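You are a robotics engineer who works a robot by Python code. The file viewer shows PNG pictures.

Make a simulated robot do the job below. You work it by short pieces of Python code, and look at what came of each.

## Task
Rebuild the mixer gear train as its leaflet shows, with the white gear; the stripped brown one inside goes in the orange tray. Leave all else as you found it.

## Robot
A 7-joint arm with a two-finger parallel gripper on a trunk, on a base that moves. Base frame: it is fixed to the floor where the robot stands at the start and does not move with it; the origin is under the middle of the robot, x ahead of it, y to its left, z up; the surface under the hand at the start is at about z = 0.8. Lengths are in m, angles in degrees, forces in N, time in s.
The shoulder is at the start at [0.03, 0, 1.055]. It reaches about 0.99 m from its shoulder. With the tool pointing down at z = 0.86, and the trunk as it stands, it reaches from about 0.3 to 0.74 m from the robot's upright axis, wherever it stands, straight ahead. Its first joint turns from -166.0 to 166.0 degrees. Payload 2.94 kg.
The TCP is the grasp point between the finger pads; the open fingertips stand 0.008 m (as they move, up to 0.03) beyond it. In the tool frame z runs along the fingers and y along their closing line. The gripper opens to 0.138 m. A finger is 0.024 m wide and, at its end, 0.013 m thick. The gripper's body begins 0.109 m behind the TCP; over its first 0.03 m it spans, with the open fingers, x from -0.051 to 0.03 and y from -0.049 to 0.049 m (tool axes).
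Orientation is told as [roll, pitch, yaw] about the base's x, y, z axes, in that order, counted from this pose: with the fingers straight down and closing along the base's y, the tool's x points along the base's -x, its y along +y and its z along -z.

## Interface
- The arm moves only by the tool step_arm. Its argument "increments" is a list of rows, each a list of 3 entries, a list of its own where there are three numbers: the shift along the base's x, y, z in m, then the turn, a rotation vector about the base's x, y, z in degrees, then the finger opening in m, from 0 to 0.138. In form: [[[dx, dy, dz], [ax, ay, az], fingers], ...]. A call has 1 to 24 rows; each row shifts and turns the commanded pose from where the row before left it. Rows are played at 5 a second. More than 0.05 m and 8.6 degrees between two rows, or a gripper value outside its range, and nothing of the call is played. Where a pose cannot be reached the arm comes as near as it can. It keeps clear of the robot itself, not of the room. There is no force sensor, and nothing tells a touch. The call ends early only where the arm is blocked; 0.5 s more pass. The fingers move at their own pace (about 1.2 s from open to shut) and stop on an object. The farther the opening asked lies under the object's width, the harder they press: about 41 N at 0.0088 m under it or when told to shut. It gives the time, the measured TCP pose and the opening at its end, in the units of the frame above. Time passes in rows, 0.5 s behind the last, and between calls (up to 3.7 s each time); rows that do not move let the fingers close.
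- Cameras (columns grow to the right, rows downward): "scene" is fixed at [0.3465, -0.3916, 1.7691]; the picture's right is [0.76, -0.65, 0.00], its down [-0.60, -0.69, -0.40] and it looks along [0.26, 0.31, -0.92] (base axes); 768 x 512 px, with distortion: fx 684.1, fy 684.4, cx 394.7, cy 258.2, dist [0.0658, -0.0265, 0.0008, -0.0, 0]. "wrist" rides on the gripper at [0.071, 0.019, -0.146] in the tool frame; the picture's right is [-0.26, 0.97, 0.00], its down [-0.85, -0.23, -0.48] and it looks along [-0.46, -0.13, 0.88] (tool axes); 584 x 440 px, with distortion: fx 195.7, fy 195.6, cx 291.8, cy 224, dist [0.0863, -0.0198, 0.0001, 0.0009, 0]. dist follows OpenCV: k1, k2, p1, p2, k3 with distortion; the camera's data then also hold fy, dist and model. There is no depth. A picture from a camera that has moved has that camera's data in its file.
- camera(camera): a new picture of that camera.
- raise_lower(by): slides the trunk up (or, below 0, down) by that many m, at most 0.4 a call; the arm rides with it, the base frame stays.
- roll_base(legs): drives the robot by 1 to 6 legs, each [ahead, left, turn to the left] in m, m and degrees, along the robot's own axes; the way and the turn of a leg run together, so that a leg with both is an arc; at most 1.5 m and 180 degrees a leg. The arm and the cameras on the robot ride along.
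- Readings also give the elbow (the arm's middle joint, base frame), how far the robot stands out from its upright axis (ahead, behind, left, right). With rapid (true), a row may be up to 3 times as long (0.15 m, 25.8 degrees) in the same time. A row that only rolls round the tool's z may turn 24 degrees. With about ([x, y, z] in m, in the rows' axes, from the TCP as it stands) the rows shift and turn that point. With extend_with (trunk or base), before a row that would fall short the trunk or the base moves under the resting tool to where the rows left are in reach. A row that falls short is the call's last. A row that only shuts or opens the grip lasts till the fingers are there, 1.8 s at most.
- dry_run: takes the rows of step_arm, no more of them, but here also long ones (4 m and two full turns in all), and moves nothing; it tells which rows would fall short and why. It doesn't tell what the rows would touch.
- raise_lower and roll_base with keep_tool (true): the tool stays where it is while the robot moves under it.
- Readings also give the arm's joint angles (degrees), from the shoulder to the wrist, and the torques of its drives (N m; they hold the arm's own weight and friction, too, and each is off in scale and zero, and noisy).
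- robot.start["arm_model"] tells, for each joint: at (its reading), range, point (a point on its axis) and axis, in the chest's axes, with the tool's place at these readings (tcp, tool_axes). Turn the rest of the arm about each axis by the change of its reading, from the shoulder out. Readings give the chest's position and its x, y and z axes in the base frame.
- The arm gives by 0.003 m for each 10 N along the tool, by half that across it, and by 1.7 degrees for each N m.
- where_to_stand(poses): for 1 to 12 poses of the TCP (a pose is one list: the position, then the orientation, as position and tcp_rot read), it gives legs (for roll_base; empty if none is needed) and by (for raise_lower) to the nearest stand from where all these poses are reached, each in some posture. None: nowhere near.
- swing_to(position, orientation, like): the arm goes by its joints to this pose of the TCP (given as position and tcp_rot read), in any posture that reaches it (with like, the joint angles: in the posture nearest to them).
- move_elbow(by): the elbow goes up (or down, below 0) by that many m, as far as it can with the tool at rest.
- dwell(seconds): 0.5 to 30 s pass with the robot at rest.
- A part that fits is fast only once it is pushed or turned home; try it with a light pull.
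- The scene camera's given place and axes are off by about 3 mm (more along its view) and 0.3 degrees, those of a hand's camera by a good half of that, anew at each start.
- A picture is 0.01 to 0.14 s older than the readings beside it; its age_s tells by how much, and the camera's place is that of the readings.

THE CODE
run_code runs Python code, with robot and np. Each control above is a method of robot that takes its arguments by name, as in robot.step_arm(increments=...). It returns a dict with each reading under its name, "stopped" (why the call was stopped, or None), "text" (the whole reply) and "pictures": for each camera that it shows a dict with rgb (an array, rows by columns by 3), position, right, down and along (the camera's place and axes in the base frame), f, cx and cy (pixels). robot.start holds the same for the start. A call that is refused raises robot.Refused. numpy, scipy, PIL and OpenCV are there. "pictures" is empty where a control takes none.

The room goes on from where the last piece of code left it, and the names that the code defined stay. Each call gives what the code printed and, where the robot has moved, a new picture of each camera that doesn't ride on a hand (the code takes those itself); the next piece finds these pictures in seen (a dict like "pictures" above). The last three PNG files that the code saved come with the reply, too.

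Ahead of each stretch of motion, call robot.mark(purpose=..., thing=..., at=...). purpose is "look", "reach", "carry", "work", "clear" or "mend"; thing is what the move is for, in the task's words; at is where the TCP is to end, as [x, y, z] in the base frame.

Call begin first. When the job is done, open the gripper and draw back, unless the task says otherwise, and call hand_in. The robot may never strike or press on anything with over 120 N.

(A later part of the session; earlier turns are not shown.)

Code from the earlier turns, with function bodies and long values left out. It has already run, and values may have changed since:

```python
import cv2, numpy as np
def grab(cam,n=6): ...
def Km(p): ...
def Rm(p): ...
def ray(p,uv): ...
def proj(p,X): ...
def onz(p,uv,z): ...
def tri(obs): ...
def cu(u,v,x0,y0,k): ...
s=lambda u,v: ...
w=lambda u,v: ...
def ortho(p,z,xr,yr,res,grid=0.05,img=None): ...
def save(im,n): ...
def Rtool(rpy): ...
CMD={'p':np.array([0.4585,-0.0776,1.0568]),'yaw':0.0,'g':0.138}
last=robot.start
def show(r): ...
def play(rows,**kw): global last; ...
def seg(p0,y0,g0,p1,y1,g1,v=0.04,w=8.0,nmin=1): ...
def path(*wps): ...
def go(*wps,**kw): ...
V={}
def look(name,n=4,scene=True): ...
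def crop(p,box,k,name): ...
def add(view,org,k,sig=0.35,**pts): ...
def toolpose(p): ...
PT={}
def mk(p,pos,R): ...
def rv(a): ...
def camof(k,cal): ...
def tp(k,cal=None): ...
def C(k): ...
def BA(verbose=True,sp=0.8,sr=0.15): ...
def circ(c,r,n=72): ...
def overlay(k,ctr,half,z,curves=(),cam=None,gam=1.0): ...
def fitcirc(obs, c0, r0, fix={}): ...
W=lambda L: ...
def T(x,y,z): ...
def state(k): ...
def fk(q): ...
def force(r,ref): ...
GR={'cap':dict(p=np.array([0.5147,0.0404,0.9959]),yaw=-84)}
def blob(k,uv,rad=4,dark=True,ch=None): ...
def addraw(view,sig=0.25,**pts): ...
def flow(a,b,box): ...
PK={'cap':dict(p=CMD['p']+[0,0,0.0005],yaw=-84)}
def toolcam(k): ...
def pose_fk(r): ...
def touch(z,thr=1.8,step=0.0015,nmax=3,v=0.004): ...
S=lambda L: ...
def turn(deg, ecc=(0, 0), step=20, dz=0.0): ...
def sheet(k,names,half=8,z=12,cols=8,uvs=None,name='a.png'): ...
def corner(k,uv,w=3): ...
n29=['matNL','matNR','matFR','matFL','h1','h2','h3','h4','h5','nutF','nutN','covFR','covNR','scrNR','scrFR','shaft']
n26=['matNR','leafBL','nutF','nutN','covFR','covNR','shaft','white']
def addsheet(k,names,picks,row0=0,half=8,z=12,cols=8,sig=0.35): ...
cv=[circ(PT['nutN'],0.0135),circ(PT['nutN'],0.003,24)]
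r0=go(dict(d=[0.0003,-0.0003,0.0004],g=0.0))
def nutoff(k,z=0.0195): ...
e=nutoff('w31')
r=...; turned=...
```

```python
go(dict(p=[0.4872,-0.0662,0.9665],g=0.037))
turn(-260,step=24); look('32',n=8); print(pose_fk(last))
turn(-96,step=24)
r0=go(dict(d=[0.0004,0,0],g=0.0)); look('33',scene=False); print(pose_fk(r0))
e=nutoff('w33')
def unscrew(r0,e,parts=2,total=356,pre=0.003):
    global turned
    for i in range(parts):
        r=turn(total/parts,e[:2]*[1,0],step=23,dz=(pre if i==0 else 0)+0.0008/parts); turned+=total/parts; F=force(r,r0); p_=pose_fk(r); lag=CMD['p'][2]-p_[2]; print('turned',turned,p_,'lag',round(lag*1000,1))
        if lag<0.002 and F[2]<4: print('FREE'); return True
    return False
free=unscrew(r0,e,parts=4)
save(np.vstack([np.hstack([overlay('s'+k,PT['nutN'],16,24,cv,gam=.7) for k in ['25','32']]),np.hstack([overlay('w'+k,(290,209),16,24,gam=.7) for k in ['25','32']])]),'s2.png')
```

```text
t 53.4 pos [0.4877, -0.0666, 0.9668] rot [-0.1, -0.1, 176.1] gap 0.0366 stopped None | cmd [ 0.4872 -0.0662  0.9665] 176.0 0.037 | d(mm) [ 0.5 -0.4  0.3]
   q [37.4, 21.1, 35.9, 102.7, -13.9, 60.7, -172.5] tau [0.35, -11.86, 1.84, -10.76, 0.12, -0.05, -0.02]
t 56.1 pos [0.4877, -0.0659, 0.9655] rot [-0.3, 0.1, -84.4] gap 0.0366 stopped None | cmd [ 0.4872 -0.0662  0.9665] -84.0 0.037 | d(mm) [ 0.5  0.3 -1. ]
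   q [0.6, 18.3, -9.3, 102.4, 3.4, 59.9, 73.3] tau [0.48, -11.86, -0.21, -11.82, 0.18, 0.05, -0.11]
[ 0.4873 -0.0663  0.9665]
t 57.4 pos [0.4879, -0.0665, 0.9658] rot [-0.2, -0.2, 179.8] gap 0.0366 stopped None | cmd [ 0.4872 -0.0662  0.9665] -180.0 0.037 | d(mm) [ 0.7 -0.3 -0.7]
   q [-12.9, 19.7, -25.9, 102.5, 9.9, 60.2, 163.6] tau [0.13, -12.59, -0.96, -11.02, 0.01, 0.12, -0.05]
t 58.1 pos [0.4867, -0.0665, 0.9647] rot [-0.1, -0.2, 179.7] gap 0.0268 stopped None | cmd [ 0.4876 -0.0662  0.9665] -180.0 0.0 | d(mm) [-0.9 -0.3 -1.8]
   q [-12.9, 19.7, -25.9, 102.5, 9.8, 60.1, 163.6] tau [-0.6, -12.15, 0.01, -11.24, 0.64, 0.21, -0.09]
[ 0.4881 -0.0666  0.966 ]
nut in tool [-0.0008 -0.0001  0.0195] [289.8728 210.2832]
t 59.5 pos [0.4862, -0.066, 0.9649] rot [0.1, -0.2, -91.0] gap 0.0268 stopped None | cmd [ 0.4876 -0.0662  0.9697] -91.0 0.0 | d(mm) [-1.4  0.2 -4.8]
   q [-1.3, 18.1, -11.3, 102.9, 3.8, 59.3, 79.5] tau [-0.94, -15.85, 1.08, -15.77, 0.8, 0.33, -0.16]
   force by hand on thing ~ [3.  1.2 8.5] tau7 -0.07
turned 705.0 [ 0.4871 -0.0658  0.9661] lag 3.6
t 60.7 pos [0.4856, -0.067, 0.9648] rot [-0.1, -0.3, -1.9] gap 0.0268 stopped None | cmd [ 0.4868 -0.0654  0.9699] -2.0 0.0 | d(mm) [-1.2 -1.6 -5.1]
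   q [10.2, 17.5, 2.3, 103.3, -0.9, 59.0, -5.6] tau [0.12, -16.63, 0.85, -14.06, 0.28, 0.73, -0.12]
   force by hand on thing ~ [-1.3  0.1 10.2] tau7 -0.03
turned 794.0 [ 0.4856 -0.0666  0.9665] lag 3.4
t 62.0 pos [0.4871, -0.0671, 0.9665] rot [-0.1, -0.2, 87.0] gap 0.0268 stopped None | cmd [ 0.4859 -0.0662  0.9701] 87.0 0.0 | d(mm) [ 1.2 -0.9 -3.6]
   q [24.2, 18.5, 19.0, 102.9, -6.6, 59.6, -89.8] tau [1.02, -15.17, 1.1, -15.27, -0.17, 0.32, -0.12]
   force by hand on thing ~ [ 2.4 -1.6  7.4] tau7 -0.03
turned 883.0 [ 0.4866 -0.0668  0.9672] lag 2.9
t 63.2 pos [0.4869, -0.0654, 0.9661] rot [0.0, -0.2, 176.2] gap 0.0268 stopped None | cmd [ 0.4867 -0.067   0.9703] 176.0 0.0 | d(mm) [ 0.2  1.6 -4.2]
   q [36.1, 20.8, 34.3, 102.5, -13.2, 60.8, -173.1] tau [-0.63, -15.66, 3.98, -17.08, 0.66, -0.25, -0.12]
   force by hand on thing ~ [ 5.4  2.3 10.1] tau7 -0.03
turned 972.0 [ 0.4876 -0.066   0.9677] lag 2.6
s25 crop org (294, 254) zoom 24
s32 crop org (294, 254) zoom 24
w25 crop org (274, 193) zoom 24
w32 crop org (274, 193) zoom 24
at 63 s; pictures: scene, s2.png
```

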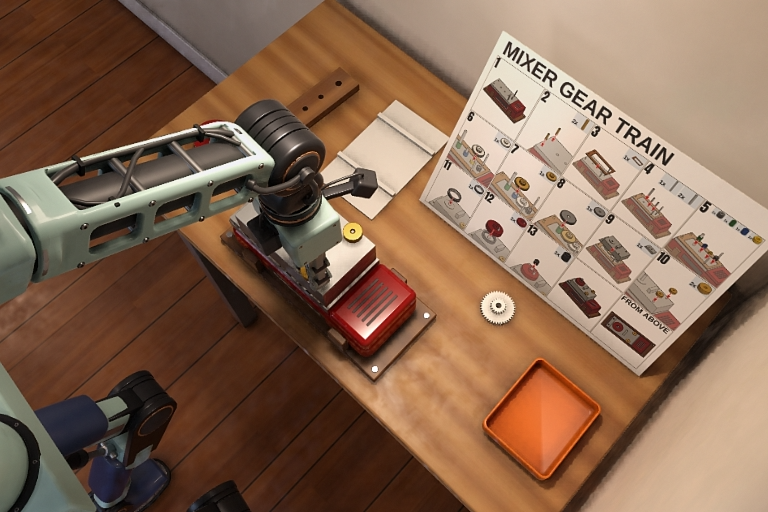

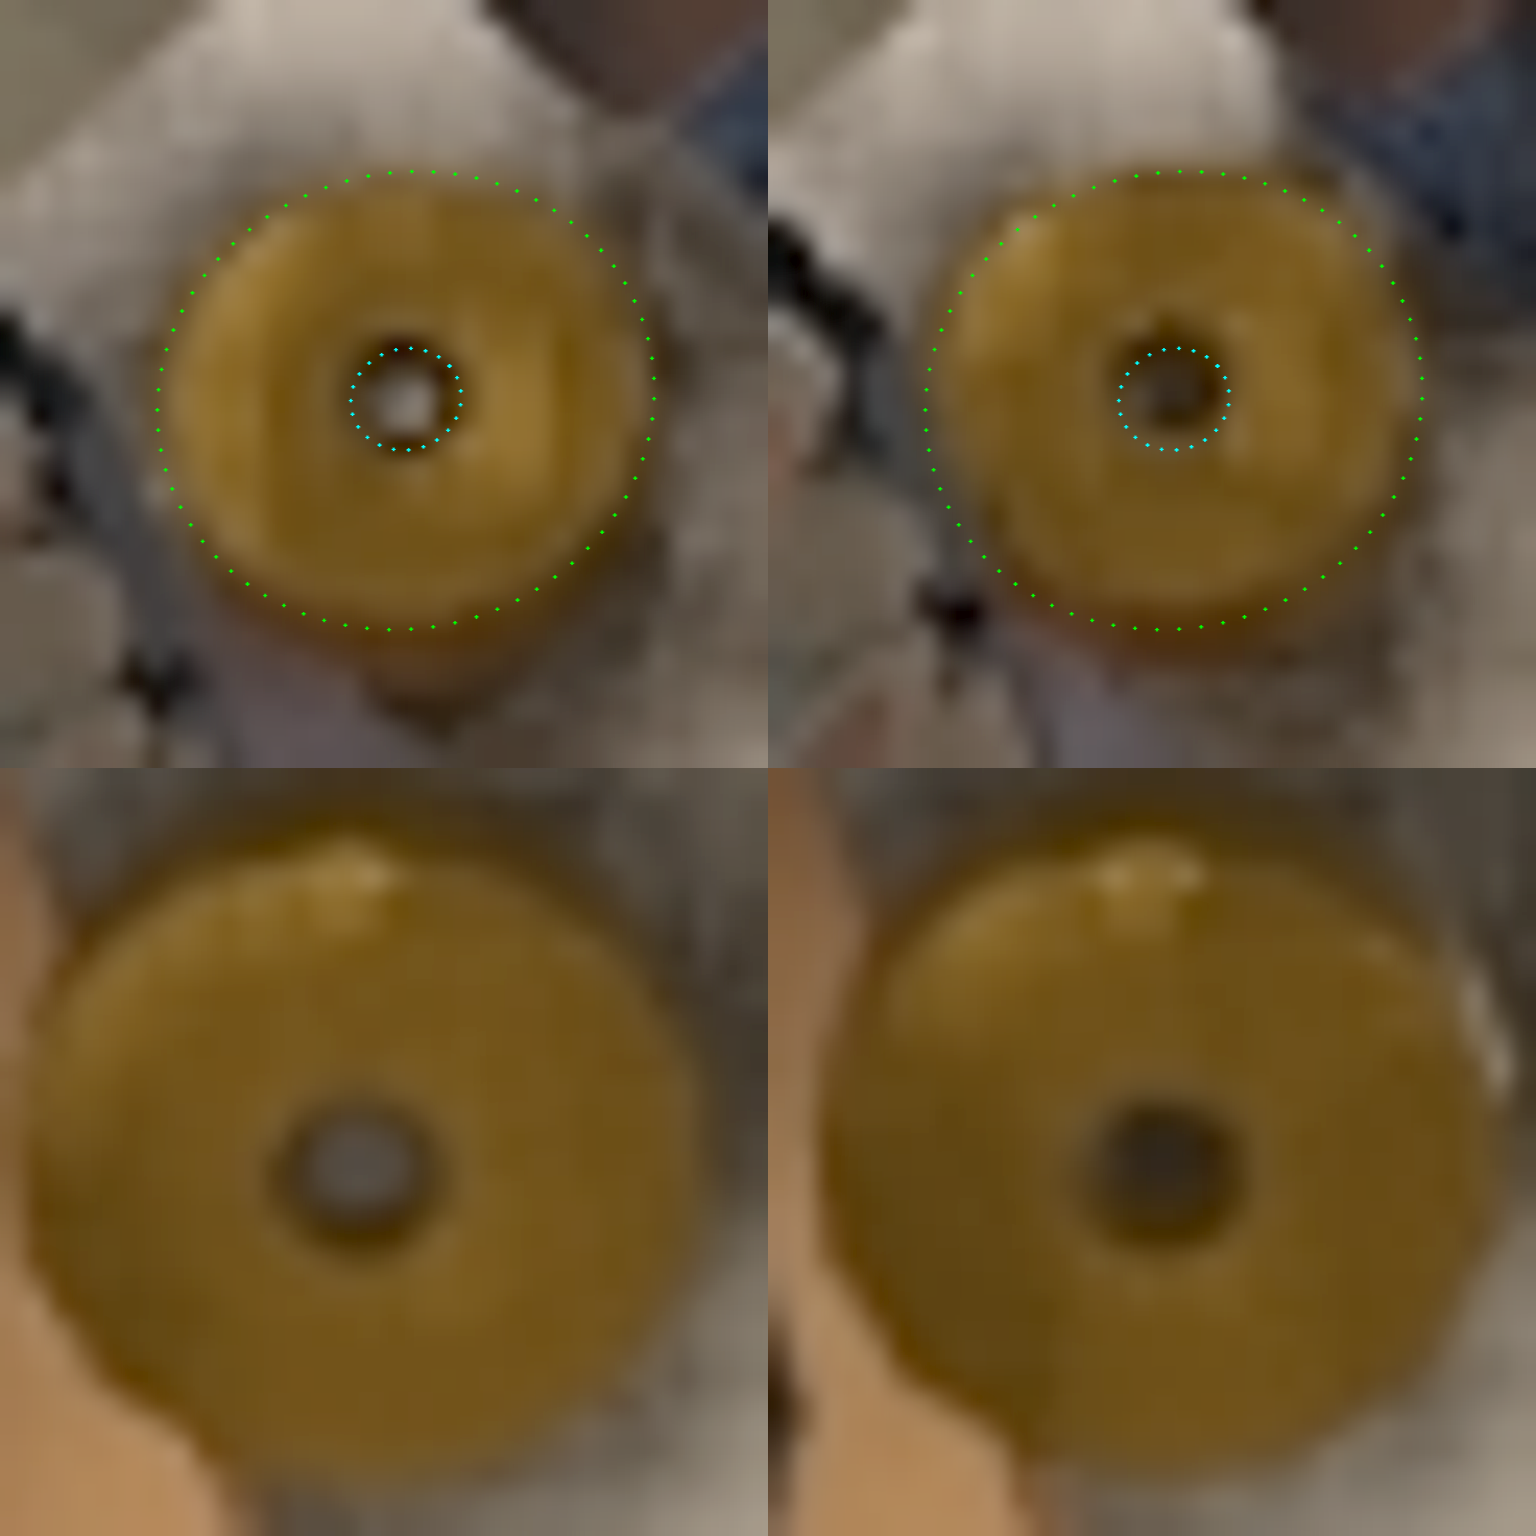

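```python
def regrip(xy,z,back=-356):
    go(dict(p=[xy[0],xy[1],z],g=0.037))
    turn(back,step=24)
    r0=go(dict(g=0.0)); look('x',scene=False); print(pose_fk(r0)); return r0,nutoff('wx')
r0,e=regrip((0.4870,-0.0662),0.9675)
free=unscrew(r0,e,parts=4)
```

```text
t 63.9 pos [0.4874, -0.066, 0.9681] rot [0.0, 0.2, 176.0] gap 0.0372 stopped None | cmd [ 0.487  -0.0662  0.9675] 176.0 0.037 | d(mm) [0.4 0.2 0.6]
   q [36.1, 20.6, 34.3, 102.6, -13.1, 60.7, -173.0] tau [0.2, -11.15, 1.7, -11.1, 0.22, 0.02, 0.0]
t 67.4 pos [0.4857, -0.0666, 0.9669] rot [-0.3, 0.2, 179.7] gap 0.0372 stopped None | cmd [ 0.487  -0.0662  0.9675] -180.0 0.037 | d(mm) [-1.3 -0.4 -0.6]
   q [-11.7, 19.1, -24.3, 102.7, 9.2, 60.1, 164.4] tau [0.03, -11.46, -1.19, -11.51, 0.05, 0.08, -0.08]
t 68.1 pos [0.487, -0.067, 0.9673] rot [-0.1, 0.1, -180.0] gap 0.0264 stopped None | cmd [ 0.487  -0.0662  0.9675] -180.0 0.0 | d(mm) [ 0.  -0.8 -0.2]
   q [-11.6, 19.1, -24.2, 102.7, 9.1, 60.0, 163.9] tau [-1.01, -12.27, 0.09, -11.16, 0.72, 0.14, -0.02]
[ 0.4874 -0.0658  0.9678]
nut in tool [ 0.0002 -0.      0.0195] [289.7036 209.3072]
t 69.4 pos [0.4872, -0.067, 0.9676] rot [-0.1, 0.0, -91.1] gap 0.0264 stopped None | cmd [ 0.487  -0.0662  0.9707] -91.0 0.0 | d(mm) [ 0.2 -0.8 -3.1]
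   q [-0.1, 17.9, -10.1, 102.7, 3.4, 59.7, 79.9] tau [0.06, -15.2, 0.33, -12.59, 0.53, 0.55, -0.12]
   force by hand on thing ~ [-1.7 -0.5  6.7] tau7 -0.1
turned 1061.0 [ 0.4866 -0.0671  0.9683] lag 2.4
t 70.6 pos [0.4873, -0.0659, 0.9675] rot [-0.1, 0.1, -2.1] gap 0.0264 stopped None | cmd [ 0.4872 -0.0664  0.9709] -2.0 0.0 | d(mm) [ 0.1  0.5 -3.4]
   q [11.1, 17.6, 3.5, 102.7, -1.4, 59.6, -5.0] tau [0.22, -16.83, 0.9, -17.64, 0.29, -0.14, -0.15]
   force by hand on thing ~ [ 5.3 -1.4 10.3] tau7 -0.13
turned 1150.0 [ 0.4871 -0.0664  0.9691] lag 1.8
t 71.8 pos [0.4873, -0.0659, 0.9678] rot [0.0, 0.1, 86.9] gap 0.0264 stopped None | cmd [ 0.4873 -0.0662  0.9711] 87.0 0.0 | d(mm) [-0.   0.3 -3.3]
   q [22.5, 18.3, 17.3, 102.6, -6.2, 59.9, -89.9] tau [-0.31, -16.33, 2.38, -16.85, 0.63, -0.75, -0.13]
   force by hand on thing ~ [5.7 0.4 9.1] tau7 -0.11
turned 1239.0 [ 0.4875 -0.0657  0.9693] lag 1.8
t 73.1 pos [0.4876, -0.0665, 0.9701] rot [0.2, -0.1, 176.0] gap 0.0249 stopped None | cmd [ 0.4872 -0.066   0.9713] 176.0 0.0 | d(mm) [ 0.4 -0.5 -1.2]
   q [36.7, 20.7, 35.1, 102.4, -13.6, 61.2, -172.7] tau [0.18, -14.62, 3.81, -17.46, 0.46, -0.67, -0.1]
   force by hand on thing ~ [7.7 0.6 7.4] tau7 -0.08
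turned 1328.0 [ 0.487  -0.0665  0.97  ] lag 1.3
at 73 s; pictures: scene
```

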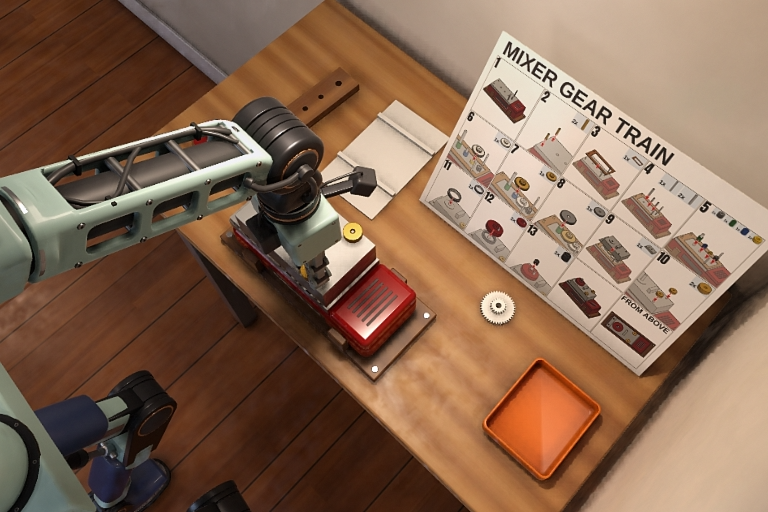

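```python
look('34'); state('w34')
save(np.vstack([np.hstack([overlay('w'+k,(290,205),32,12,gam=.7) for k in ['x','34']]),np.hstack([overlay('s'+k,PT['nutN'],32,12,gam=.7) for k in ['32','34']])]),'s2.png')
```

```text
w34 tcp [ 0.4868 -0.0659  0.9696] rot [  0.04  -0.04 176.19] -cmd [-0.2  0.3 -1.7] gap 0.0249
wx crop org (258, 173) zoom 12
w34 crop org (258, 173) zoom 12
s32 crop org (278, 238) zoom 12
s34 crop org (278, 238) zoom 12
at 73 s; pictures: s2.png
```

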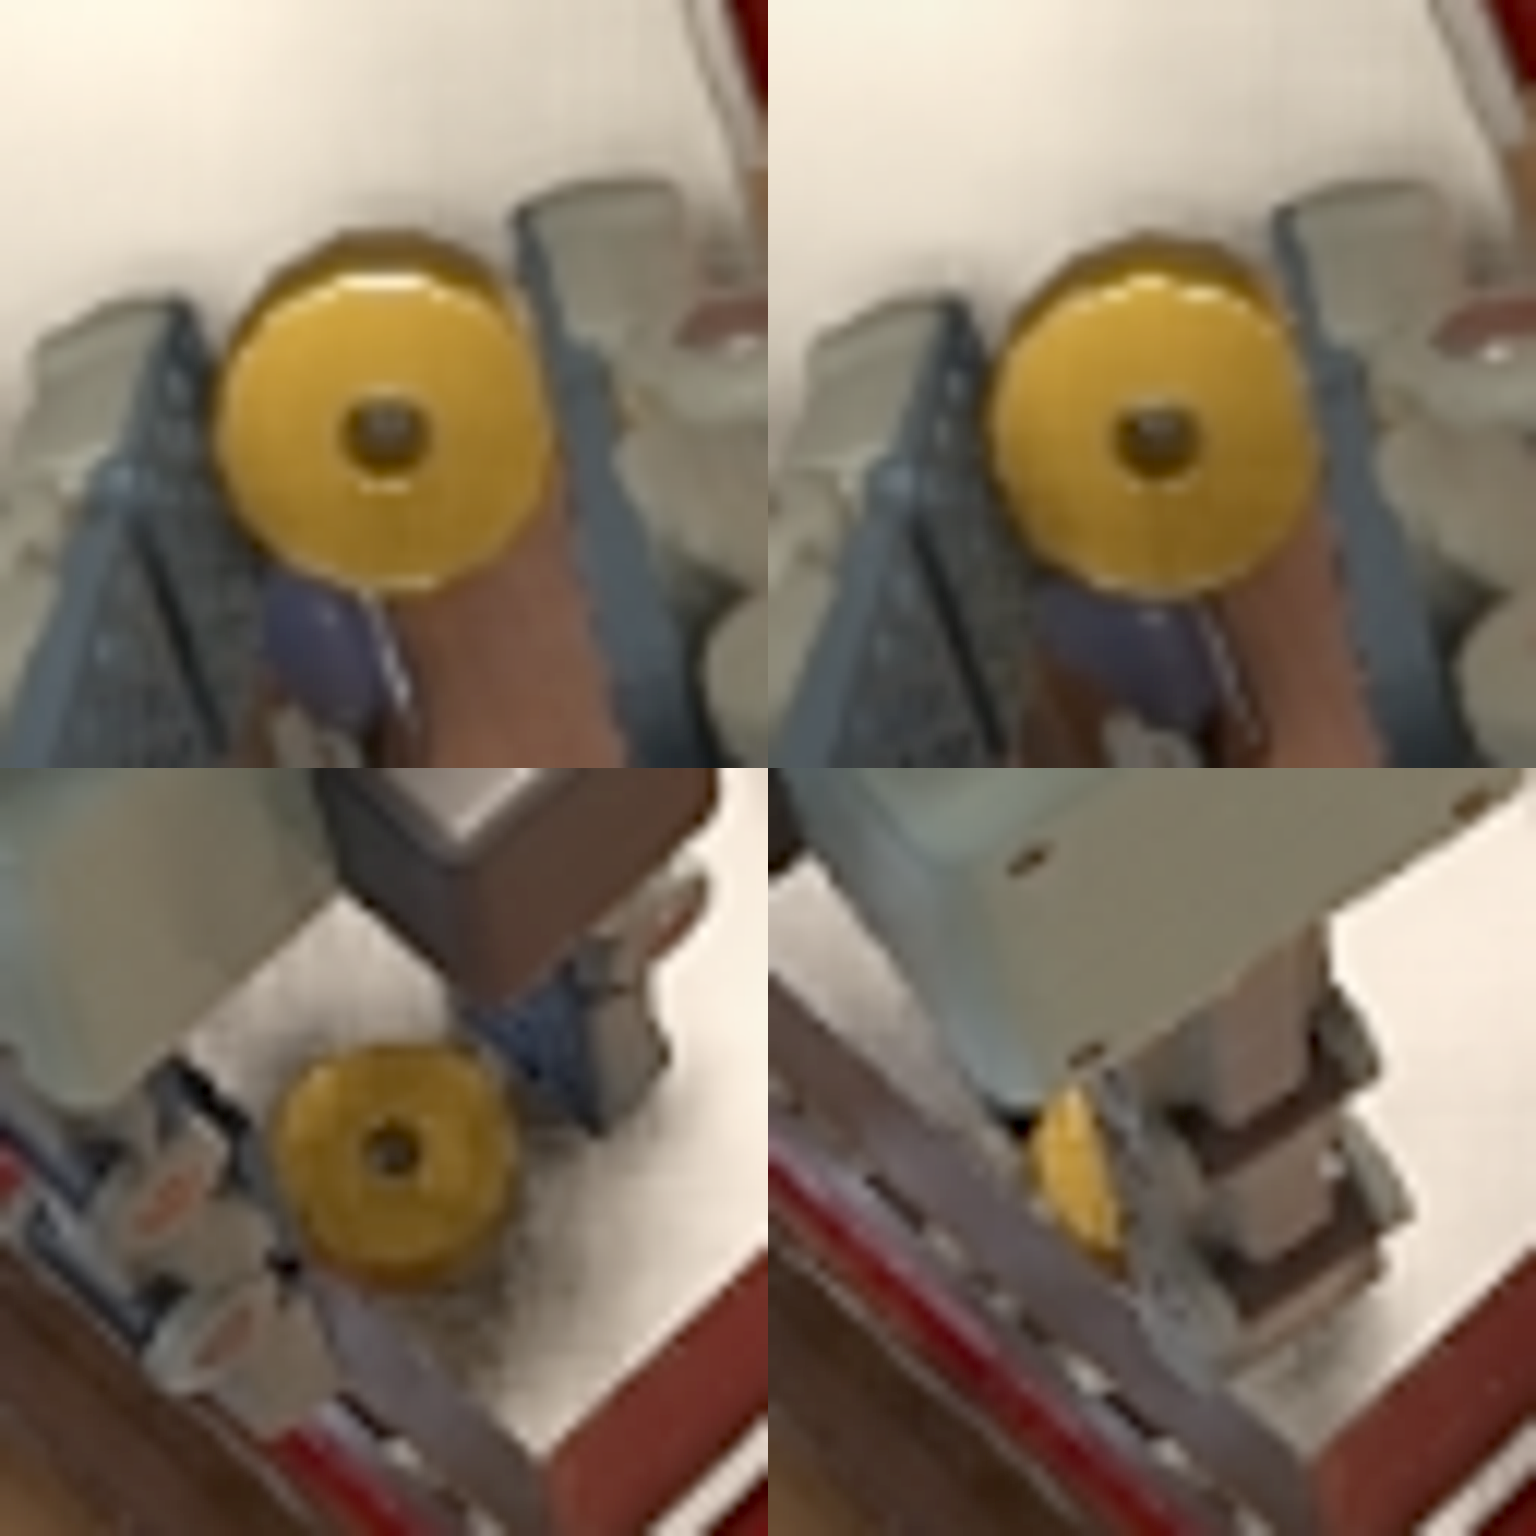

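```python
ra=last; r=go(dict(d=[0,0,0.002])); force(r,ra); print(pose_fk(r))
```

```text
t 73.4 pos [0.4876, -0.0666, 0.9701] rot [0.1, -0.1, 176.1] gap 0.0249 stopped None | cmd [ 0.487  -0.0662  0.9733] 176.0 0.0 | d(mm) [ 0.6 -0.4 -3.2]
   q [36.7, 20.6, 35.1, 102.4, -13.5, 61.1, -172.8] tau [0.4, -16.41, 3.56, -16.94, 0.27, -0.57, -0.1]
   force by hand on thing ~ [-2.9 -0.4  3.7] tau7 0.0
[ 0.4876 -0.0661  0.9707]
at 73 s; pictures: scene
```

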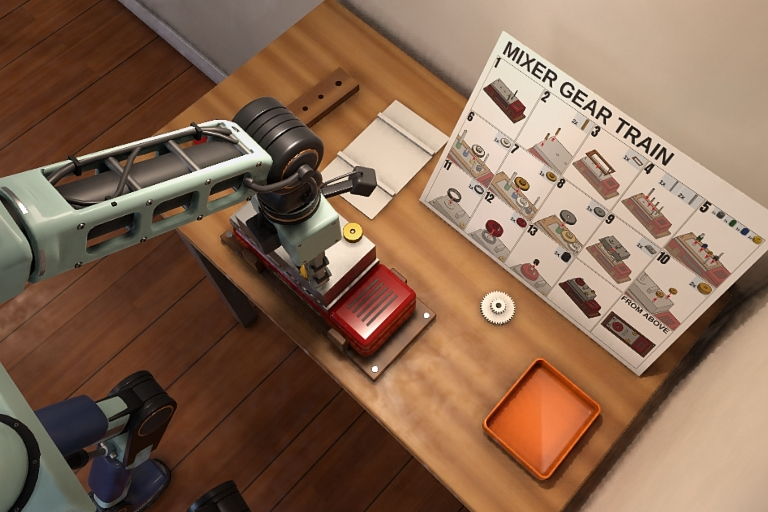

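```python
def unscrew(r0,e,parts=2,total=356,pre=0.003):
    global turned
    for i in range(parts):
        r=turn(total/parts,e[:2]*[1,0],step=23,dz=(pre if i==0 else 0)+0.001/parts); turned+=total/parts; F=force(r,r0); p_=pose_fk(r); lag=CMD['p'][2]-p_[2]; print('turned',turned,p_,'lag',round(lag*1000,1))
        if lag<0.002 and F[2]<3.5: print('FREE'); return True
    return False
r0,e=regrip((0.4868,-0.0662),0.9688)
free=unscrew(r0,e,parts=2)
look('35')
save(np.hstack([overlay('w'+k,(290,205),32,12,gam=.7) for k in ['x','35']]),'s2.png')
```

```text
t 74.2 pos [0.488, -0.0666, 0.9703] rot [0.1, -0.1, 176.0] gap 0.037 stopped None | cmd [ 0.4868 -0.0662  0.9688] 176.0 0.037 | d(mm) [ 1.2 -0.4  1.5]
   q [36.7, 20.8, 35.1, 102.3, -13.6, 61.1, -172.8] tau [0.65, -11.3, 2.1, -10.5, 0.13, -0.03, -0.04]
t 77.6 pos [0.4862, -0.0665, 0.9696] rot [-0.2, 0.0, 179.9] gap 0.037 stopped None | cmd [ 0.4868 -0.0662  0.9688] -180.0 0.037 | d(mm) [-0.6 -0.3  0.8]
   q [-10.5, 18.9, -23.0, 102.5, 8.7, 60.3, 164.4] tau [-0.04, -11.59, -0.54, -11.76, 0.16, 0.0, -0.07]
t 78.4 pos [0.4864, -0.0667, 0.9694] rot [-0.2, 0.0, 179.9] gap 0.0246 stopped None | cmd [ 0.4868 -0.0662  0.9688] -180.0 0.0 | d(mm) [-0.4 -0.5  0.6]
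   q [-10.5, 19.0, -23.0, 102.5, 8.6, 60.3, 164.4] tau [0.42, -11.96, -0.57, -11.3, 0.34, 0.09, -0.14]
[ 0.487  -0.0667  0.9686]
nut in tool [0.0003 0.0001 0.0195] [289.8071 209.1041]
t 80.6 pos [0.4872, -0.068, 0.973] rot [-0.1, -0.1, -2.2] gap 0.0246 stopped None | cmd [ 0.4868 -0.0662  0.9723] -2.0 0.0 | d(mm) [ 0.4 -1.8  0.7]
   q [12.0, 17.5, 4.5, 102.3, -1.7, 60.2, -4.6] tau [0.34, -12.25, 0.29, -11.44, 0.09, -0.16, -0.14]
   force by hand on thing ~ [0.4 0.7 0.4] tau7 0.0
turned 1506.0 [ 0.4873 -0.0669  0.9723] lag -0.0
FREE
wx crop org (258, 173) zoom 12
w35 crop org (258, 173) zoom 12
at 81 s; pictures: scene, s2.png
```

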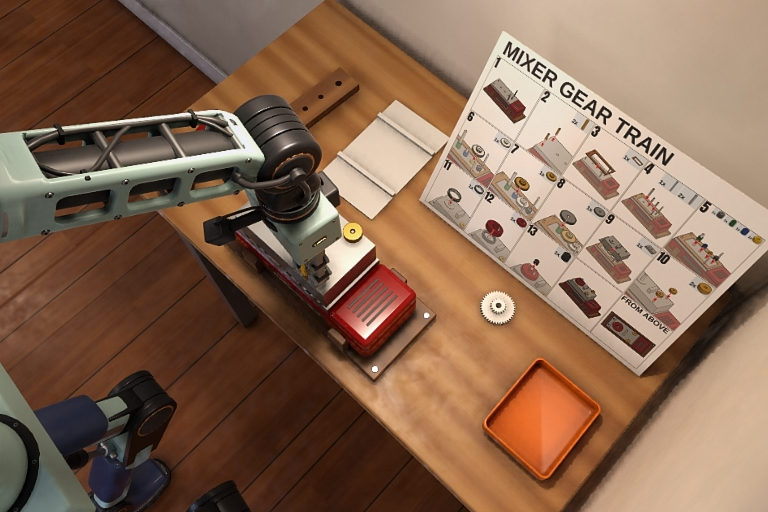

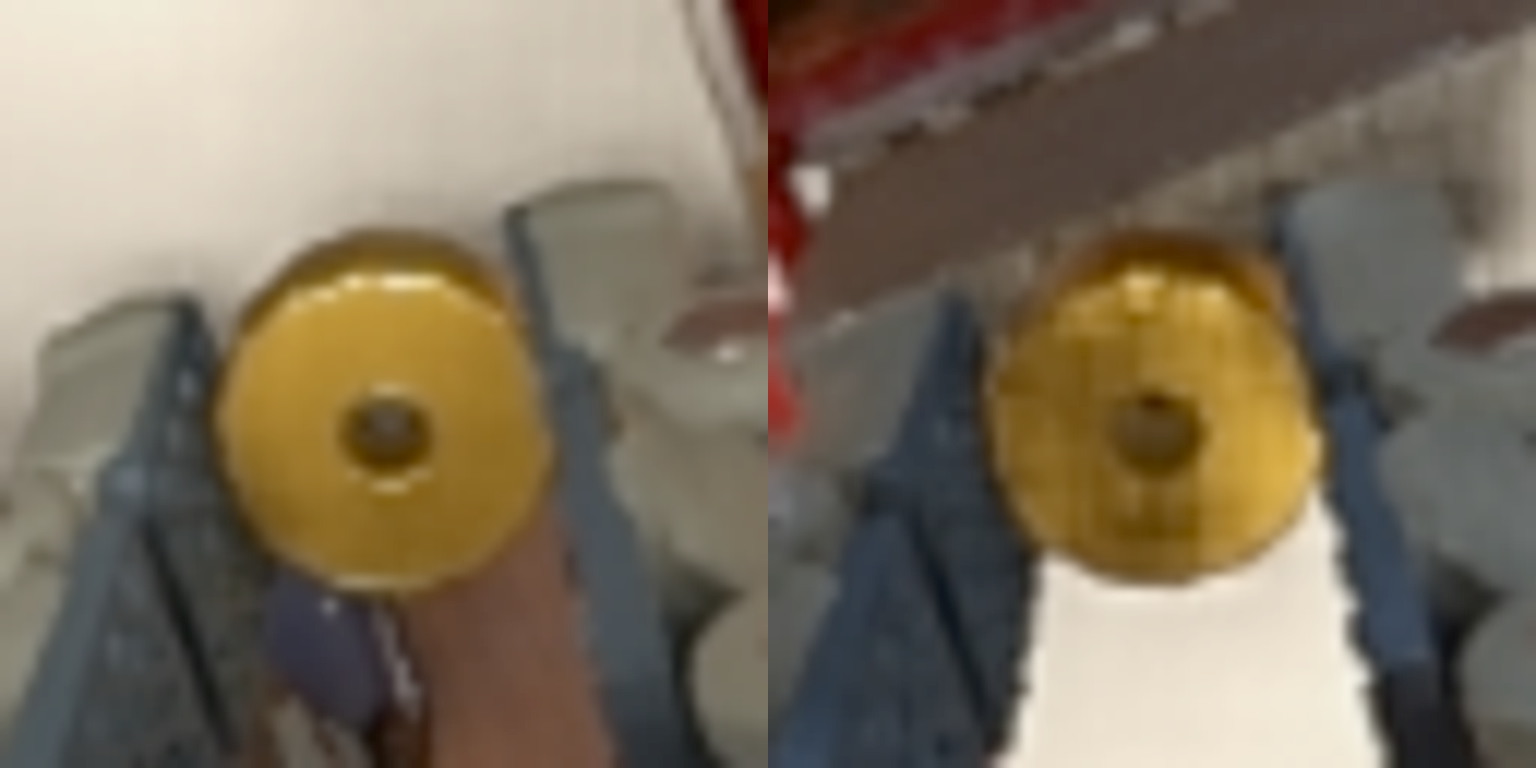

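```python
GR['nutN_free']=dict(p=CMD['p'].copy(),yaw=CMD['yaw'])
robot.mark(purpose='carry',thing='near thumb nut',at=[0.52,-0.265,0.833])
go(dict(d=[0,0,0.024],v=0.012),dict(p=[0.497,-0.12,1.005],yaw=-18),dict(p=[0.512,-0.21,0.975],yaw=-44),dict(p=[0.52,-0.26,0.90],yaw=-68),dict(p=[0.52,-0.265,0.865],yaw=-84),dict(p=[0.52,-0.265,0.842],v=0.012))
look('36')
touch(0.8333,nmax=3); look('37')
crop(V['w37'],(0,0,584,440),2,'b.png')
save(np.hstack([overlay('s37',PT['nutN'],32,12,gam=.7),overlay('w37',(290,205),32,12,gam=.7)]),'s2.png')
```

```text
t 84.0 pos [0.5204, -0.2645, 0.8391] rot [0.1, 0.0, -84.1] gap 0.0246 stopped None | cmd [ 0.52  -0.265  0.842] -84.0 0.0 | d(mm) [ 0.4  0.5 -2.9]
   q [18.8, 41.8, -14.2, 87.7, 12.2, 51.9, 47.1] tau [0.77, -17.95, -0.85, -10.96, 0.21, 0.02, -0.14]
t 84.9 pos [0.5203, -0.2639, 0.8336] rot [0.1, 0.1, -84.1] gap 0.0246 stopped None | cmd [ 0.52   -0.265   0.8333] -84.0 0.0 | d(mm) [0.3 1.1 0.3]
   q [18.8, 42.4, -14.0, 87.7, 12.3, 51.2, 47.1] tau [0.21, -17.05, -1.03, -9.96, 0.15, -0.06, -0.09]
   force by hand on thing ~ [-0.6  0.5 -1.5] tau7 0.05
t 85.3 pos [0.5203, -0.2639, 0.8331] rot [0.1, 0.0, -84.1] gap 0.0246 stopped None | cmd [ 0.52   -0.265   0.8318] -84.0 0.0 | d(mm) [0.3 1.1 1.3]
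   q [18.8, 42.5, -14.0, 87.7, 12.4, 51.1, 47.1] tau [0.2, -15.44, -1.35, -9.53, 0.09, -0.09, -0.09]
   force by hand on thing ~ [-0.2 -0.2 -4.5] tau7 0.05
s37 crop org (278, 238) zoom 12
w37 crop org (258, 173) zoom 12
at 85 s; pictures: scene, b.png, s2.png
```

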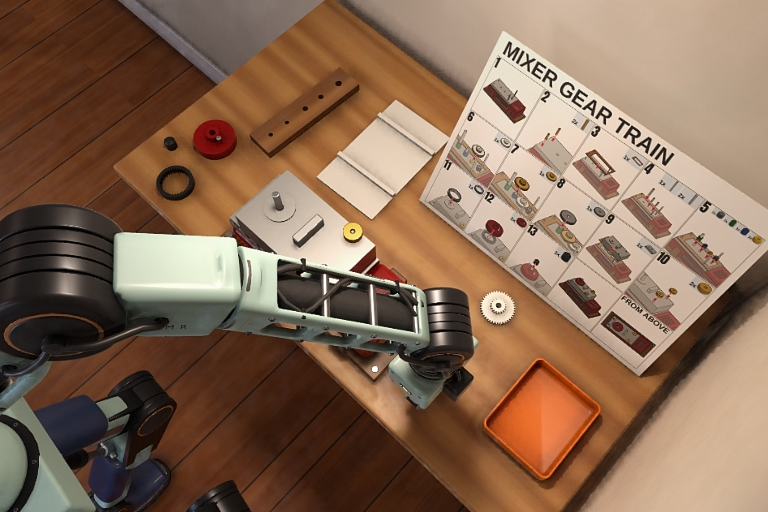

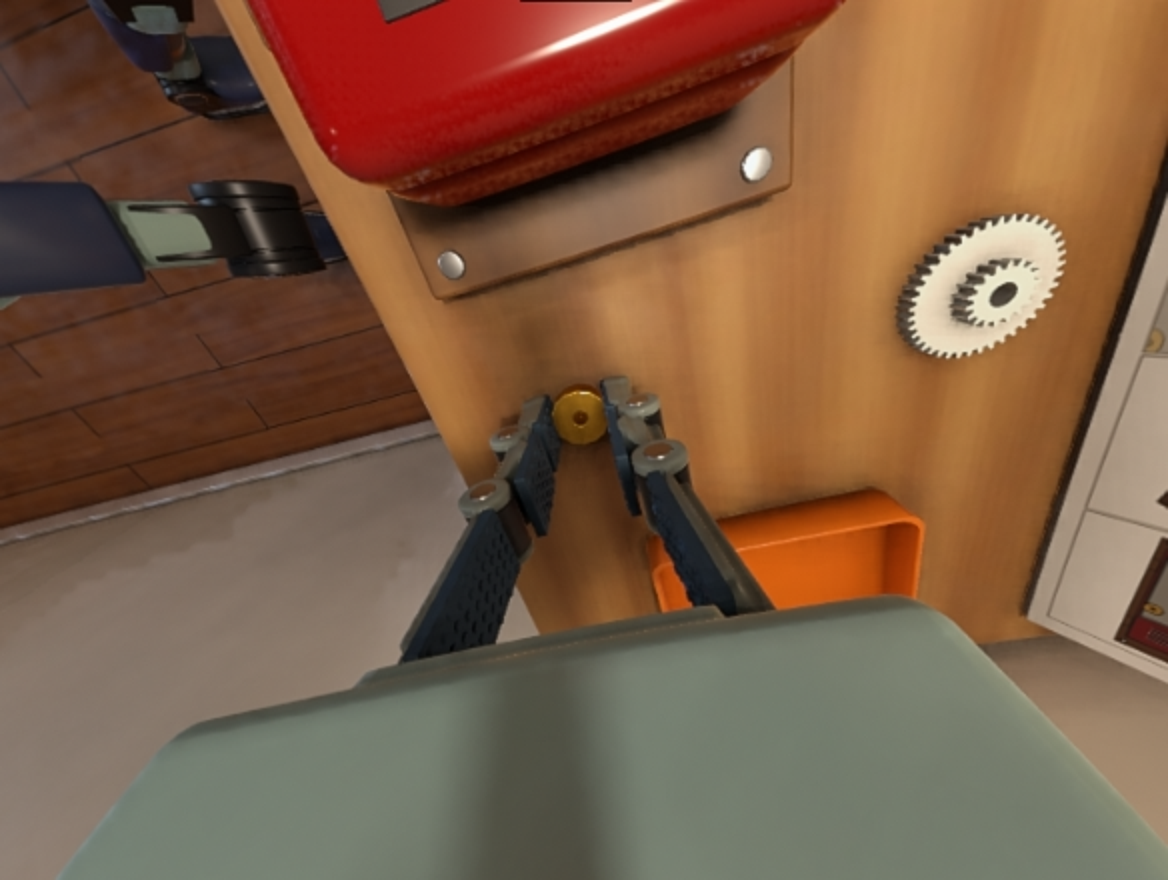

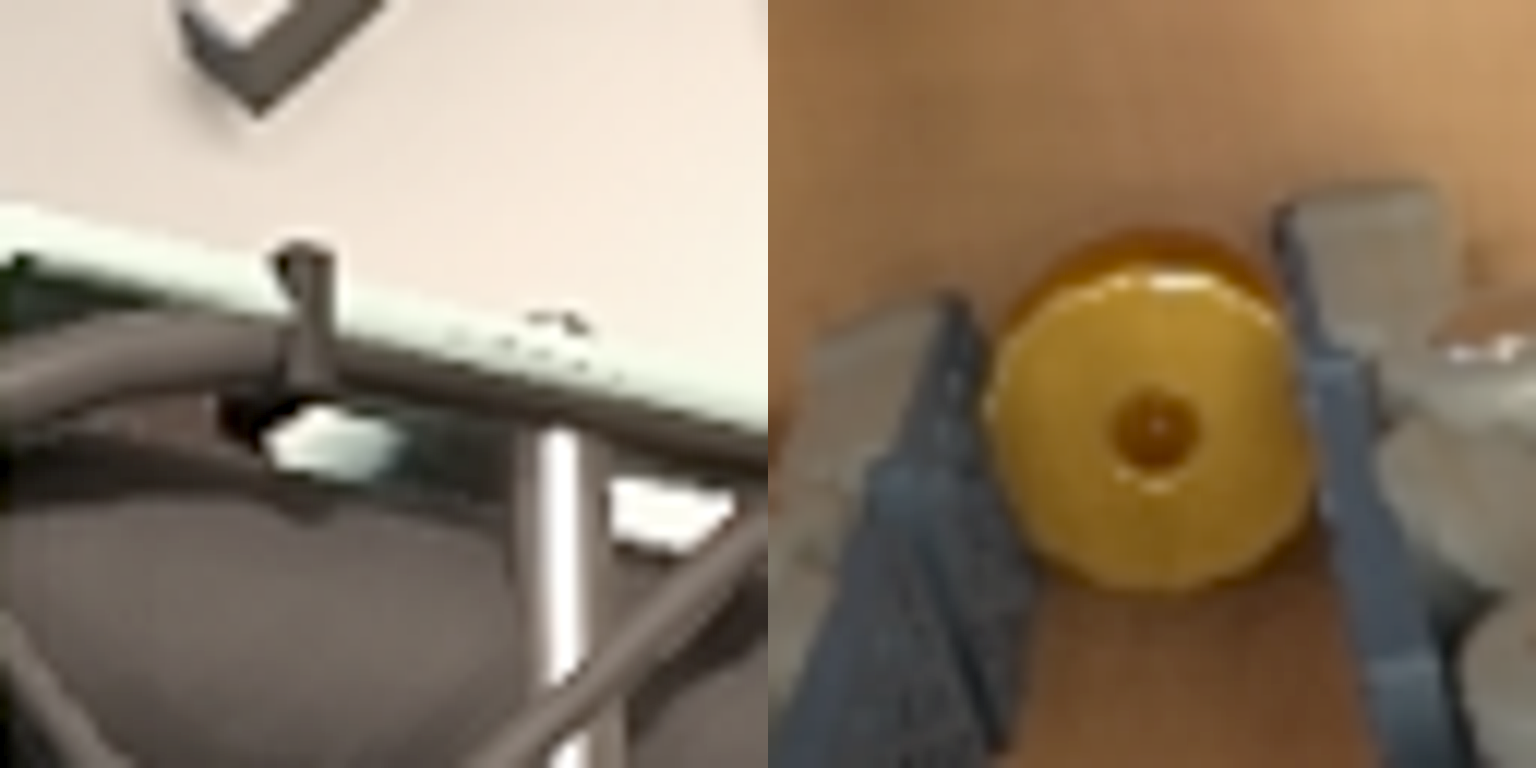

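```python
PK['nutN']=dict(p=CMD['p']+[0,0,0.0015],yaw=-84)
robot.mark(purpose='clear',thing='near thumb nut',at=[0.52,-0.265,0.87])
go(dict(g=0.042)); look('38',scene=False)
robot.mark(purpose='reach',thing='far thumb nut',at=[0.564,-0.058,0.9635])
rows=path(dict(d=[0,0,0.035]),dict(p=[0.53,-0.245,0.95],yaw=-108),dict(p=[0.548,-0.17,1.005],yaw=-132),dict(p=[0.561,-0.08,1.012],yaw=-164),dict(p=[0.5645,-0.0578,0.995],yaw=-180),dict(p=[0.5645,-0.0578,0.965],v=0.015))
print(robot.dry_run(increments=[[list(map(float,a)),list(map(float,b)),c] for a,b,c in rows])['text'])
play(rows); look('39'); state('w39'); print(pose_fk(last))
e=nutoff('w39')
save(np.hstack([overlay('s39',PT['nutF'],32,12,gam=.7),overlay('w39',(290,205),32,12,gam=.7)]),'s2.png')
```

```text
t 86.1 pos [0.5207, -0.2651, 0.833] rot [0.1, 0.0, -84.1] gap 0.0419 stopped None | cmd [ 0.52   -0.265   0.8318] -84.0 0.042 | d(mm) [ 0.7 -0.1  1.2]
   q [18.8, 42.6, -14.0, 87.8, 12.4, 51.0, 47.1] tau [0.34, -17.52, -1.15, -9.99, 0.15, -0.04, -0.06]
every row is in reach
t 89.5 pos [0.5642, -0.0579, 0.9651] rot [-0.1, 0.0, 179.9] gap 0.0419 stopped None | cmd [ 0.5645 -0.0578  0.965 ] -180.0 0.042 | d(mm) [-0.3 -0.1  0.1]
   q [-16.2, 32.6, -32.7, 85.4, 18.5, 67.5, 160.6] tau [0.71, -14.62, -2.05, -11.95, 0.19, -0.14, -0.06]
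w39 tcp [ 0.5637 -0.0577  0.9663] rot [ -0.35  -0.11 179.95] -cmd [-0.8  0.1  1.3] gap 0.0419
[ 0.5647 -0.0579  0.9664]
nut in tool [0.0008 0.0005 0.0195] [290.0845 208.5409]
s39 crop org (320, 198) zoom 12
w39 crop org (258, 173) zoom 12
at 90 s; pictures: scene, s2.png
```

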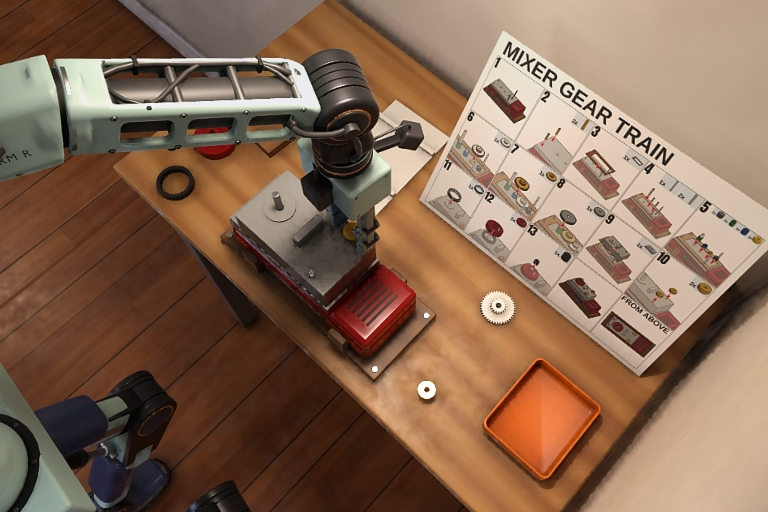

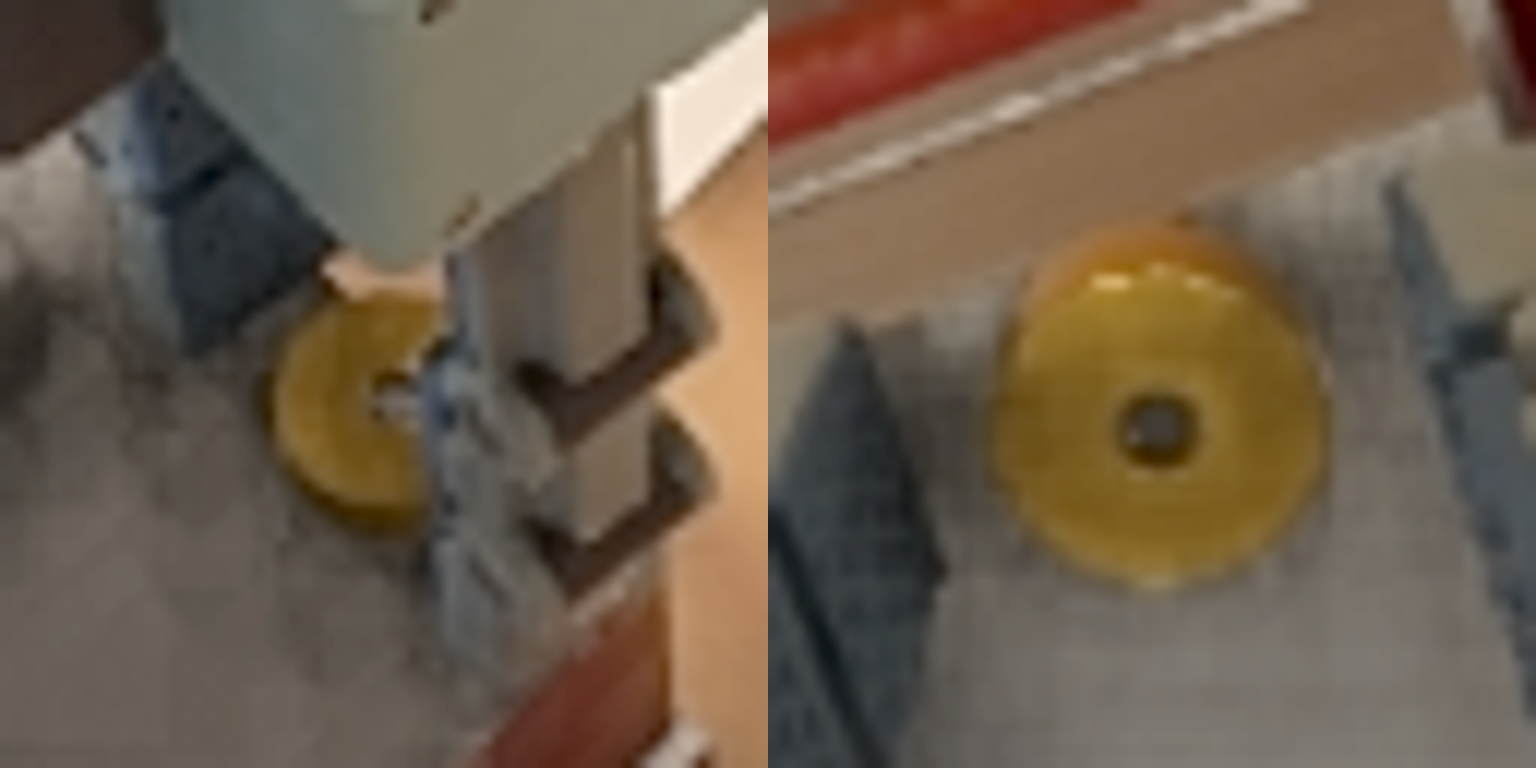

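```python
robot.mark(purpose='work',thing='far thumb nut',at=[0.564,-0.058,0.971])
XYF=(0.5643,-0.0581); zF=0.9640
r0=go(dict(p=[*XYF,zF],g=0.0),dict(g=0.0)); look('x',scene=False); print(pose_fk(r0)); e=nutoff('wx')
turned=0
r=turn(364,e[:2]*[1,0],step=23,dz=0.0015); force(r,r0); print(pose_fk(r)); turned+=364
```

```text
t 90.3 pos [0.5659, -0.0581, 0.964] rot [-0.1, 0.0, 179.8] gap 0.0269 stopped None | cmd [ 0.5643 -0.0581  0.964 ] -180.0 0.0 | d(mm) [1.6 0.  0. ]
   q [-16.1, 32.8, -32.7, 85.3, 18.6, 67.4, 160.6] tau [0.54, -14.37, -1.86, -11.38, 0.31, -0.04, -0.14]
[ 0.5655 -0.0586  0.9652]
nut in tool [-0.001  -0.0003  0.0195] [289.7541 210.4977]
t 93.9 pos [0.5661, -0.0571, 0.9662] rot [-0.1, 0.3, -175.9] gap 0.0269 stopped None | cmd [ 0.5643 -0.0581  0.9655] 184.0 0.0 | d(mm) [1.8 1.  0.7]
   q [36.3, 35.8, 44.9, 85.6, -26.1, 69.1, -171.7] tau [0.42, -14.22, 4.08, -9.5, 0.38, 0.56, -0.13]
   force by hand on thing ~ [-4.2  5.3  2.6] tau7 0.01
[ 0.5655 -0.058   0.9669]
at 94 s; pictures: scene
```

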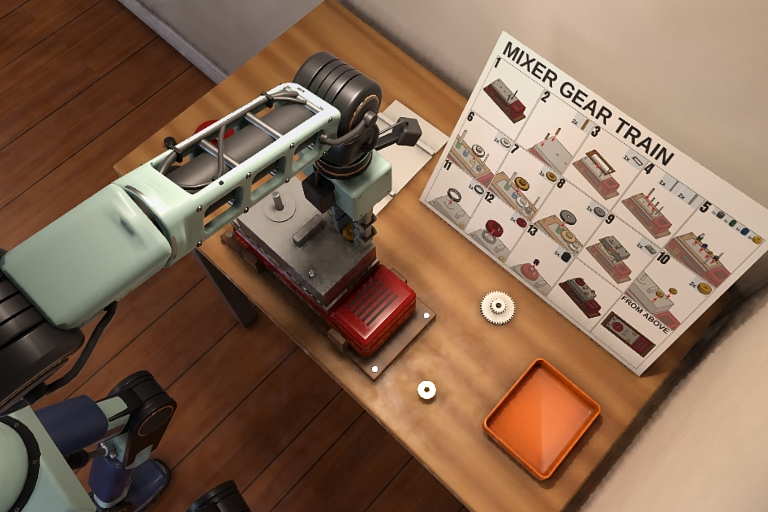

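```python
XYF=(0.5637,-0.0581)
for k in (1,2,3):
    r0,e=regrip(XYF,zF+0.001*k,back=-182-CMD['yaw'])
    r=turn(366,e[:2]*[1,0],step=23,dz=0.0015 if k<3 else 0.004); turned+=366; F=force(r,r0); print(turned,pose_fk(r))
    if r['stopped']: break
look('40')
save(np.hstack([overlay('s40',PT['nutF'],32,12,gam=.7),overlay('w40',(290,205),32,12,gam=.7)]),'s2.png')
```

```text
t 94.5 pos [0.5633, -0.0581, 0.9651] rot [0.3, -0.1, -175.7] gap 0.0367 stopped None | cmd [ 0.5637 -0.0581  0.965 ] 184.0 0.037 | d(mm) [-0.4  0.   0.1]
   q [36.1, 35.7, 44.7, 85.6, -26.3, 69.5, -171.6] tau [-0.26, -14.8, 3.44, -11.29, 0.21, -0.02, -0.02]
t 98.2 pos [0.5638, -0.0586, 0.9657] rot [0.0, -0.2, 177.5] gap 0.0367 stopped None | cmd [ 0.5637 -0.0581  0.965 ] -182.0 0.037 | d(mm) [ 0.1 -0.5  0.7]
   q [-15.2, 32.2, -31.0, 85.4, 17.3, 67.4, 163.7] tau [-0.05, -15.54, -2.34, -10.96, -0.02, 0.08, -0.07]
t 98.9 pos [0.5636, -0.0589, 0.9657] rot [0.1, -0.2, 178.0] gap 0.0265 stopped None | cmd [ 0.5637 -0.0581  0.965 ] -182.0 0.0 | d(mm) [-0.1 -0.8  0.7]
   q [-15.1, 32.2, -30.9, 85.5, 17.2, 67.3, 163.4] tau [0.19, -14.87, -2.05, -11.26, 0.23, 0.02, -0.05]
[ 0.5637 -0.0581  0.9659]
nut in tool [0.0013 0.0001 0.0195] [289.463  208.1669]
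t 102.6 pos [0.5632, -0.059, 0.9674] rot [0.3, 0.0, -175.9] gap 0.0261 stopped None | cmd [ 0.5637 -0.0581  0.9665] 184.0 0.0 | d(mm) [-0.5 -0.9  0.9]
   q [36.1, 35.6, 44.7, 85.7, -26.1, 69.4, -171.7] tau [-0.42, -14.35, 4.59, -11.22, 0.34, -0.25, -0.13]
   force by hand on thing ~ [0.7 5.9 1.8] tau7 -0.08
730 [ 0.5637 -0.058   0.9675]
t 103.1 pos [0.5649, -0.0566, 0.9655] rot [0.2, 0.0, -175.7] gap 0.0368 stopped None | cmd [ 0.5637 -0.0581  0.966 ] 184.0 0.037 | d(mm) [ 1.2  1.5 -0.5]
   q [35.9, 35.7, 44.6, 85.7, -26.2, 69.3, -171.6] tau [0.32, -14.5, 3.76, -11.52, -0.03, -0.02, -0.01]
t 106.8 pos [0.5643, -0.0568, 0.9665] rot [-0.3, 0.1, 177.9] gap 0.0368 stopped None | cmd [ 0.5637 -0.0581  0.966 ] -182.0 0.037 | d(mm) [0.6 1.3 0.5]
   q [-14.9, 32.0, -30.7, 85.6, 17.4, 67.1, 163.3] tau [0.65, -15.03, -1.92, -11.41, 0.07, -0.09, -0.1]
t 107.5 pos [0.5649, -0.0595, 0.9663] rot [-0.2, 0.1, 177.9] gap 0.025 stopped None | cmd [ 0.5637 -0.0581  0.966 ] -182.0 0.0 | d(mm) [ 1.2 -1.4  0.3]
   q [-14.9, 32.0, -30.7, 85.6, 17.3, 67.1, 163.4] tau [-0.56, -15.39, -1.66, -11.3, 0.5, 0.12, -0.08]
[ 0.5643 -0.058   0.9668]
nut in tool [ 0.0009 -0.0001  0.0195] [289.4783 208.6431]
t 111.1 pos [0.5639, -0.0578, 0.9681] rot [-0.1, 0.2, -176.1] gap 0.025 stopped None | cmd [ 0.5637 -0.0581  0.9675] 184.0 0.0 | d(mm) [0.2 0.3 0.6]
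   q [36.2, 35.4, 44.6, 85.8, -25.7, 69.2, -171.7] tau [-0.19, -15.43, 5.24, -10.79, 0.72, 0.18, -0.09]
   force by hand on thing ~ [-1.5  5.4  3.3] tau7 -0.01
1096 [ 0.5636 -0.0578  0.9683]
t 112.0 pos [0.5641, -0.0574, 0.9683] rot [-0.1, 0.2, -176.0] gap 0.0373 stopped None | cmd [ 0.5637 -0.0581  0.967 ] 184.0 0.037 | d(mm) [0.4 0.7 1.3]
   q [36.2, 35.5, 44.6, 85.6, -25.7, 69.3, -171.8] tau [-0.07, -14.14, 3.52, -10.33, 0.01, -0.1, -0.03]
t 115.7 pos [0.5634, -0.0573, 0.9685] rot [-0.2, -0.2, 177.6] gap 0.0373 stopped None | cmd [ 0.5637 -0.0581  0.967 ] -182.0 0.037 | d(mm) [-0.3  0.8  1.5]
   q [-15.0, 32.0, -30.8, 85.3, 17.2, 67.6, 163.8] tau [0.42, -15.15, -2.1, -11.09, 0.17, -0.08, -0.09]
t 116.4 pos [0.5641, -0.0578, 0.9685] rot [-0.1, 0.0, 178.0] gap 0.0252 stopped None | cmd [ 0.5637 -0.0581  0.967 ] -182.0 0.0 | d(mm) [0.4 0.3 1.5]
   q [-14.8, 32.0, -30.7, 85.2, 17.2, 67.6, 163.2] tau [0.17, -15.57, -2.18, -10.75, -0.03, 0.16, 0.02]
[ 0.5644 -0.0585  0.969 ]
nut in tool [0.0012 0.0001 0.0195] [289.5028 208.2995]
t 120.1 pos [0.5652, -0.0583, 0.9713] rot [0.0, -0.3, -176.0] gap 0.0252 stopped None | cmd [ 0.5637 -0.0581  0.971 ] 184.0 0.0 | d(mm) [ 1.5 -0.2  0.3]
   q [35.5, 35.7, 44.3, 84.5, -25.6, 70.6, -172.0] tau [0.09, -15.1, 4.16, -10.85, 0.45, -0.36, 0.01]
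   force by hand on thing ~ [1.1 5.3 1.6] tau7 -0.01
1462 [ 0.565  -0.0572  0.972 ]
s40 crop org (320, 198) zoom 12
w40 crop org (258, 173) zoom 12
at 120 s; pictures: scene, s2.png
```

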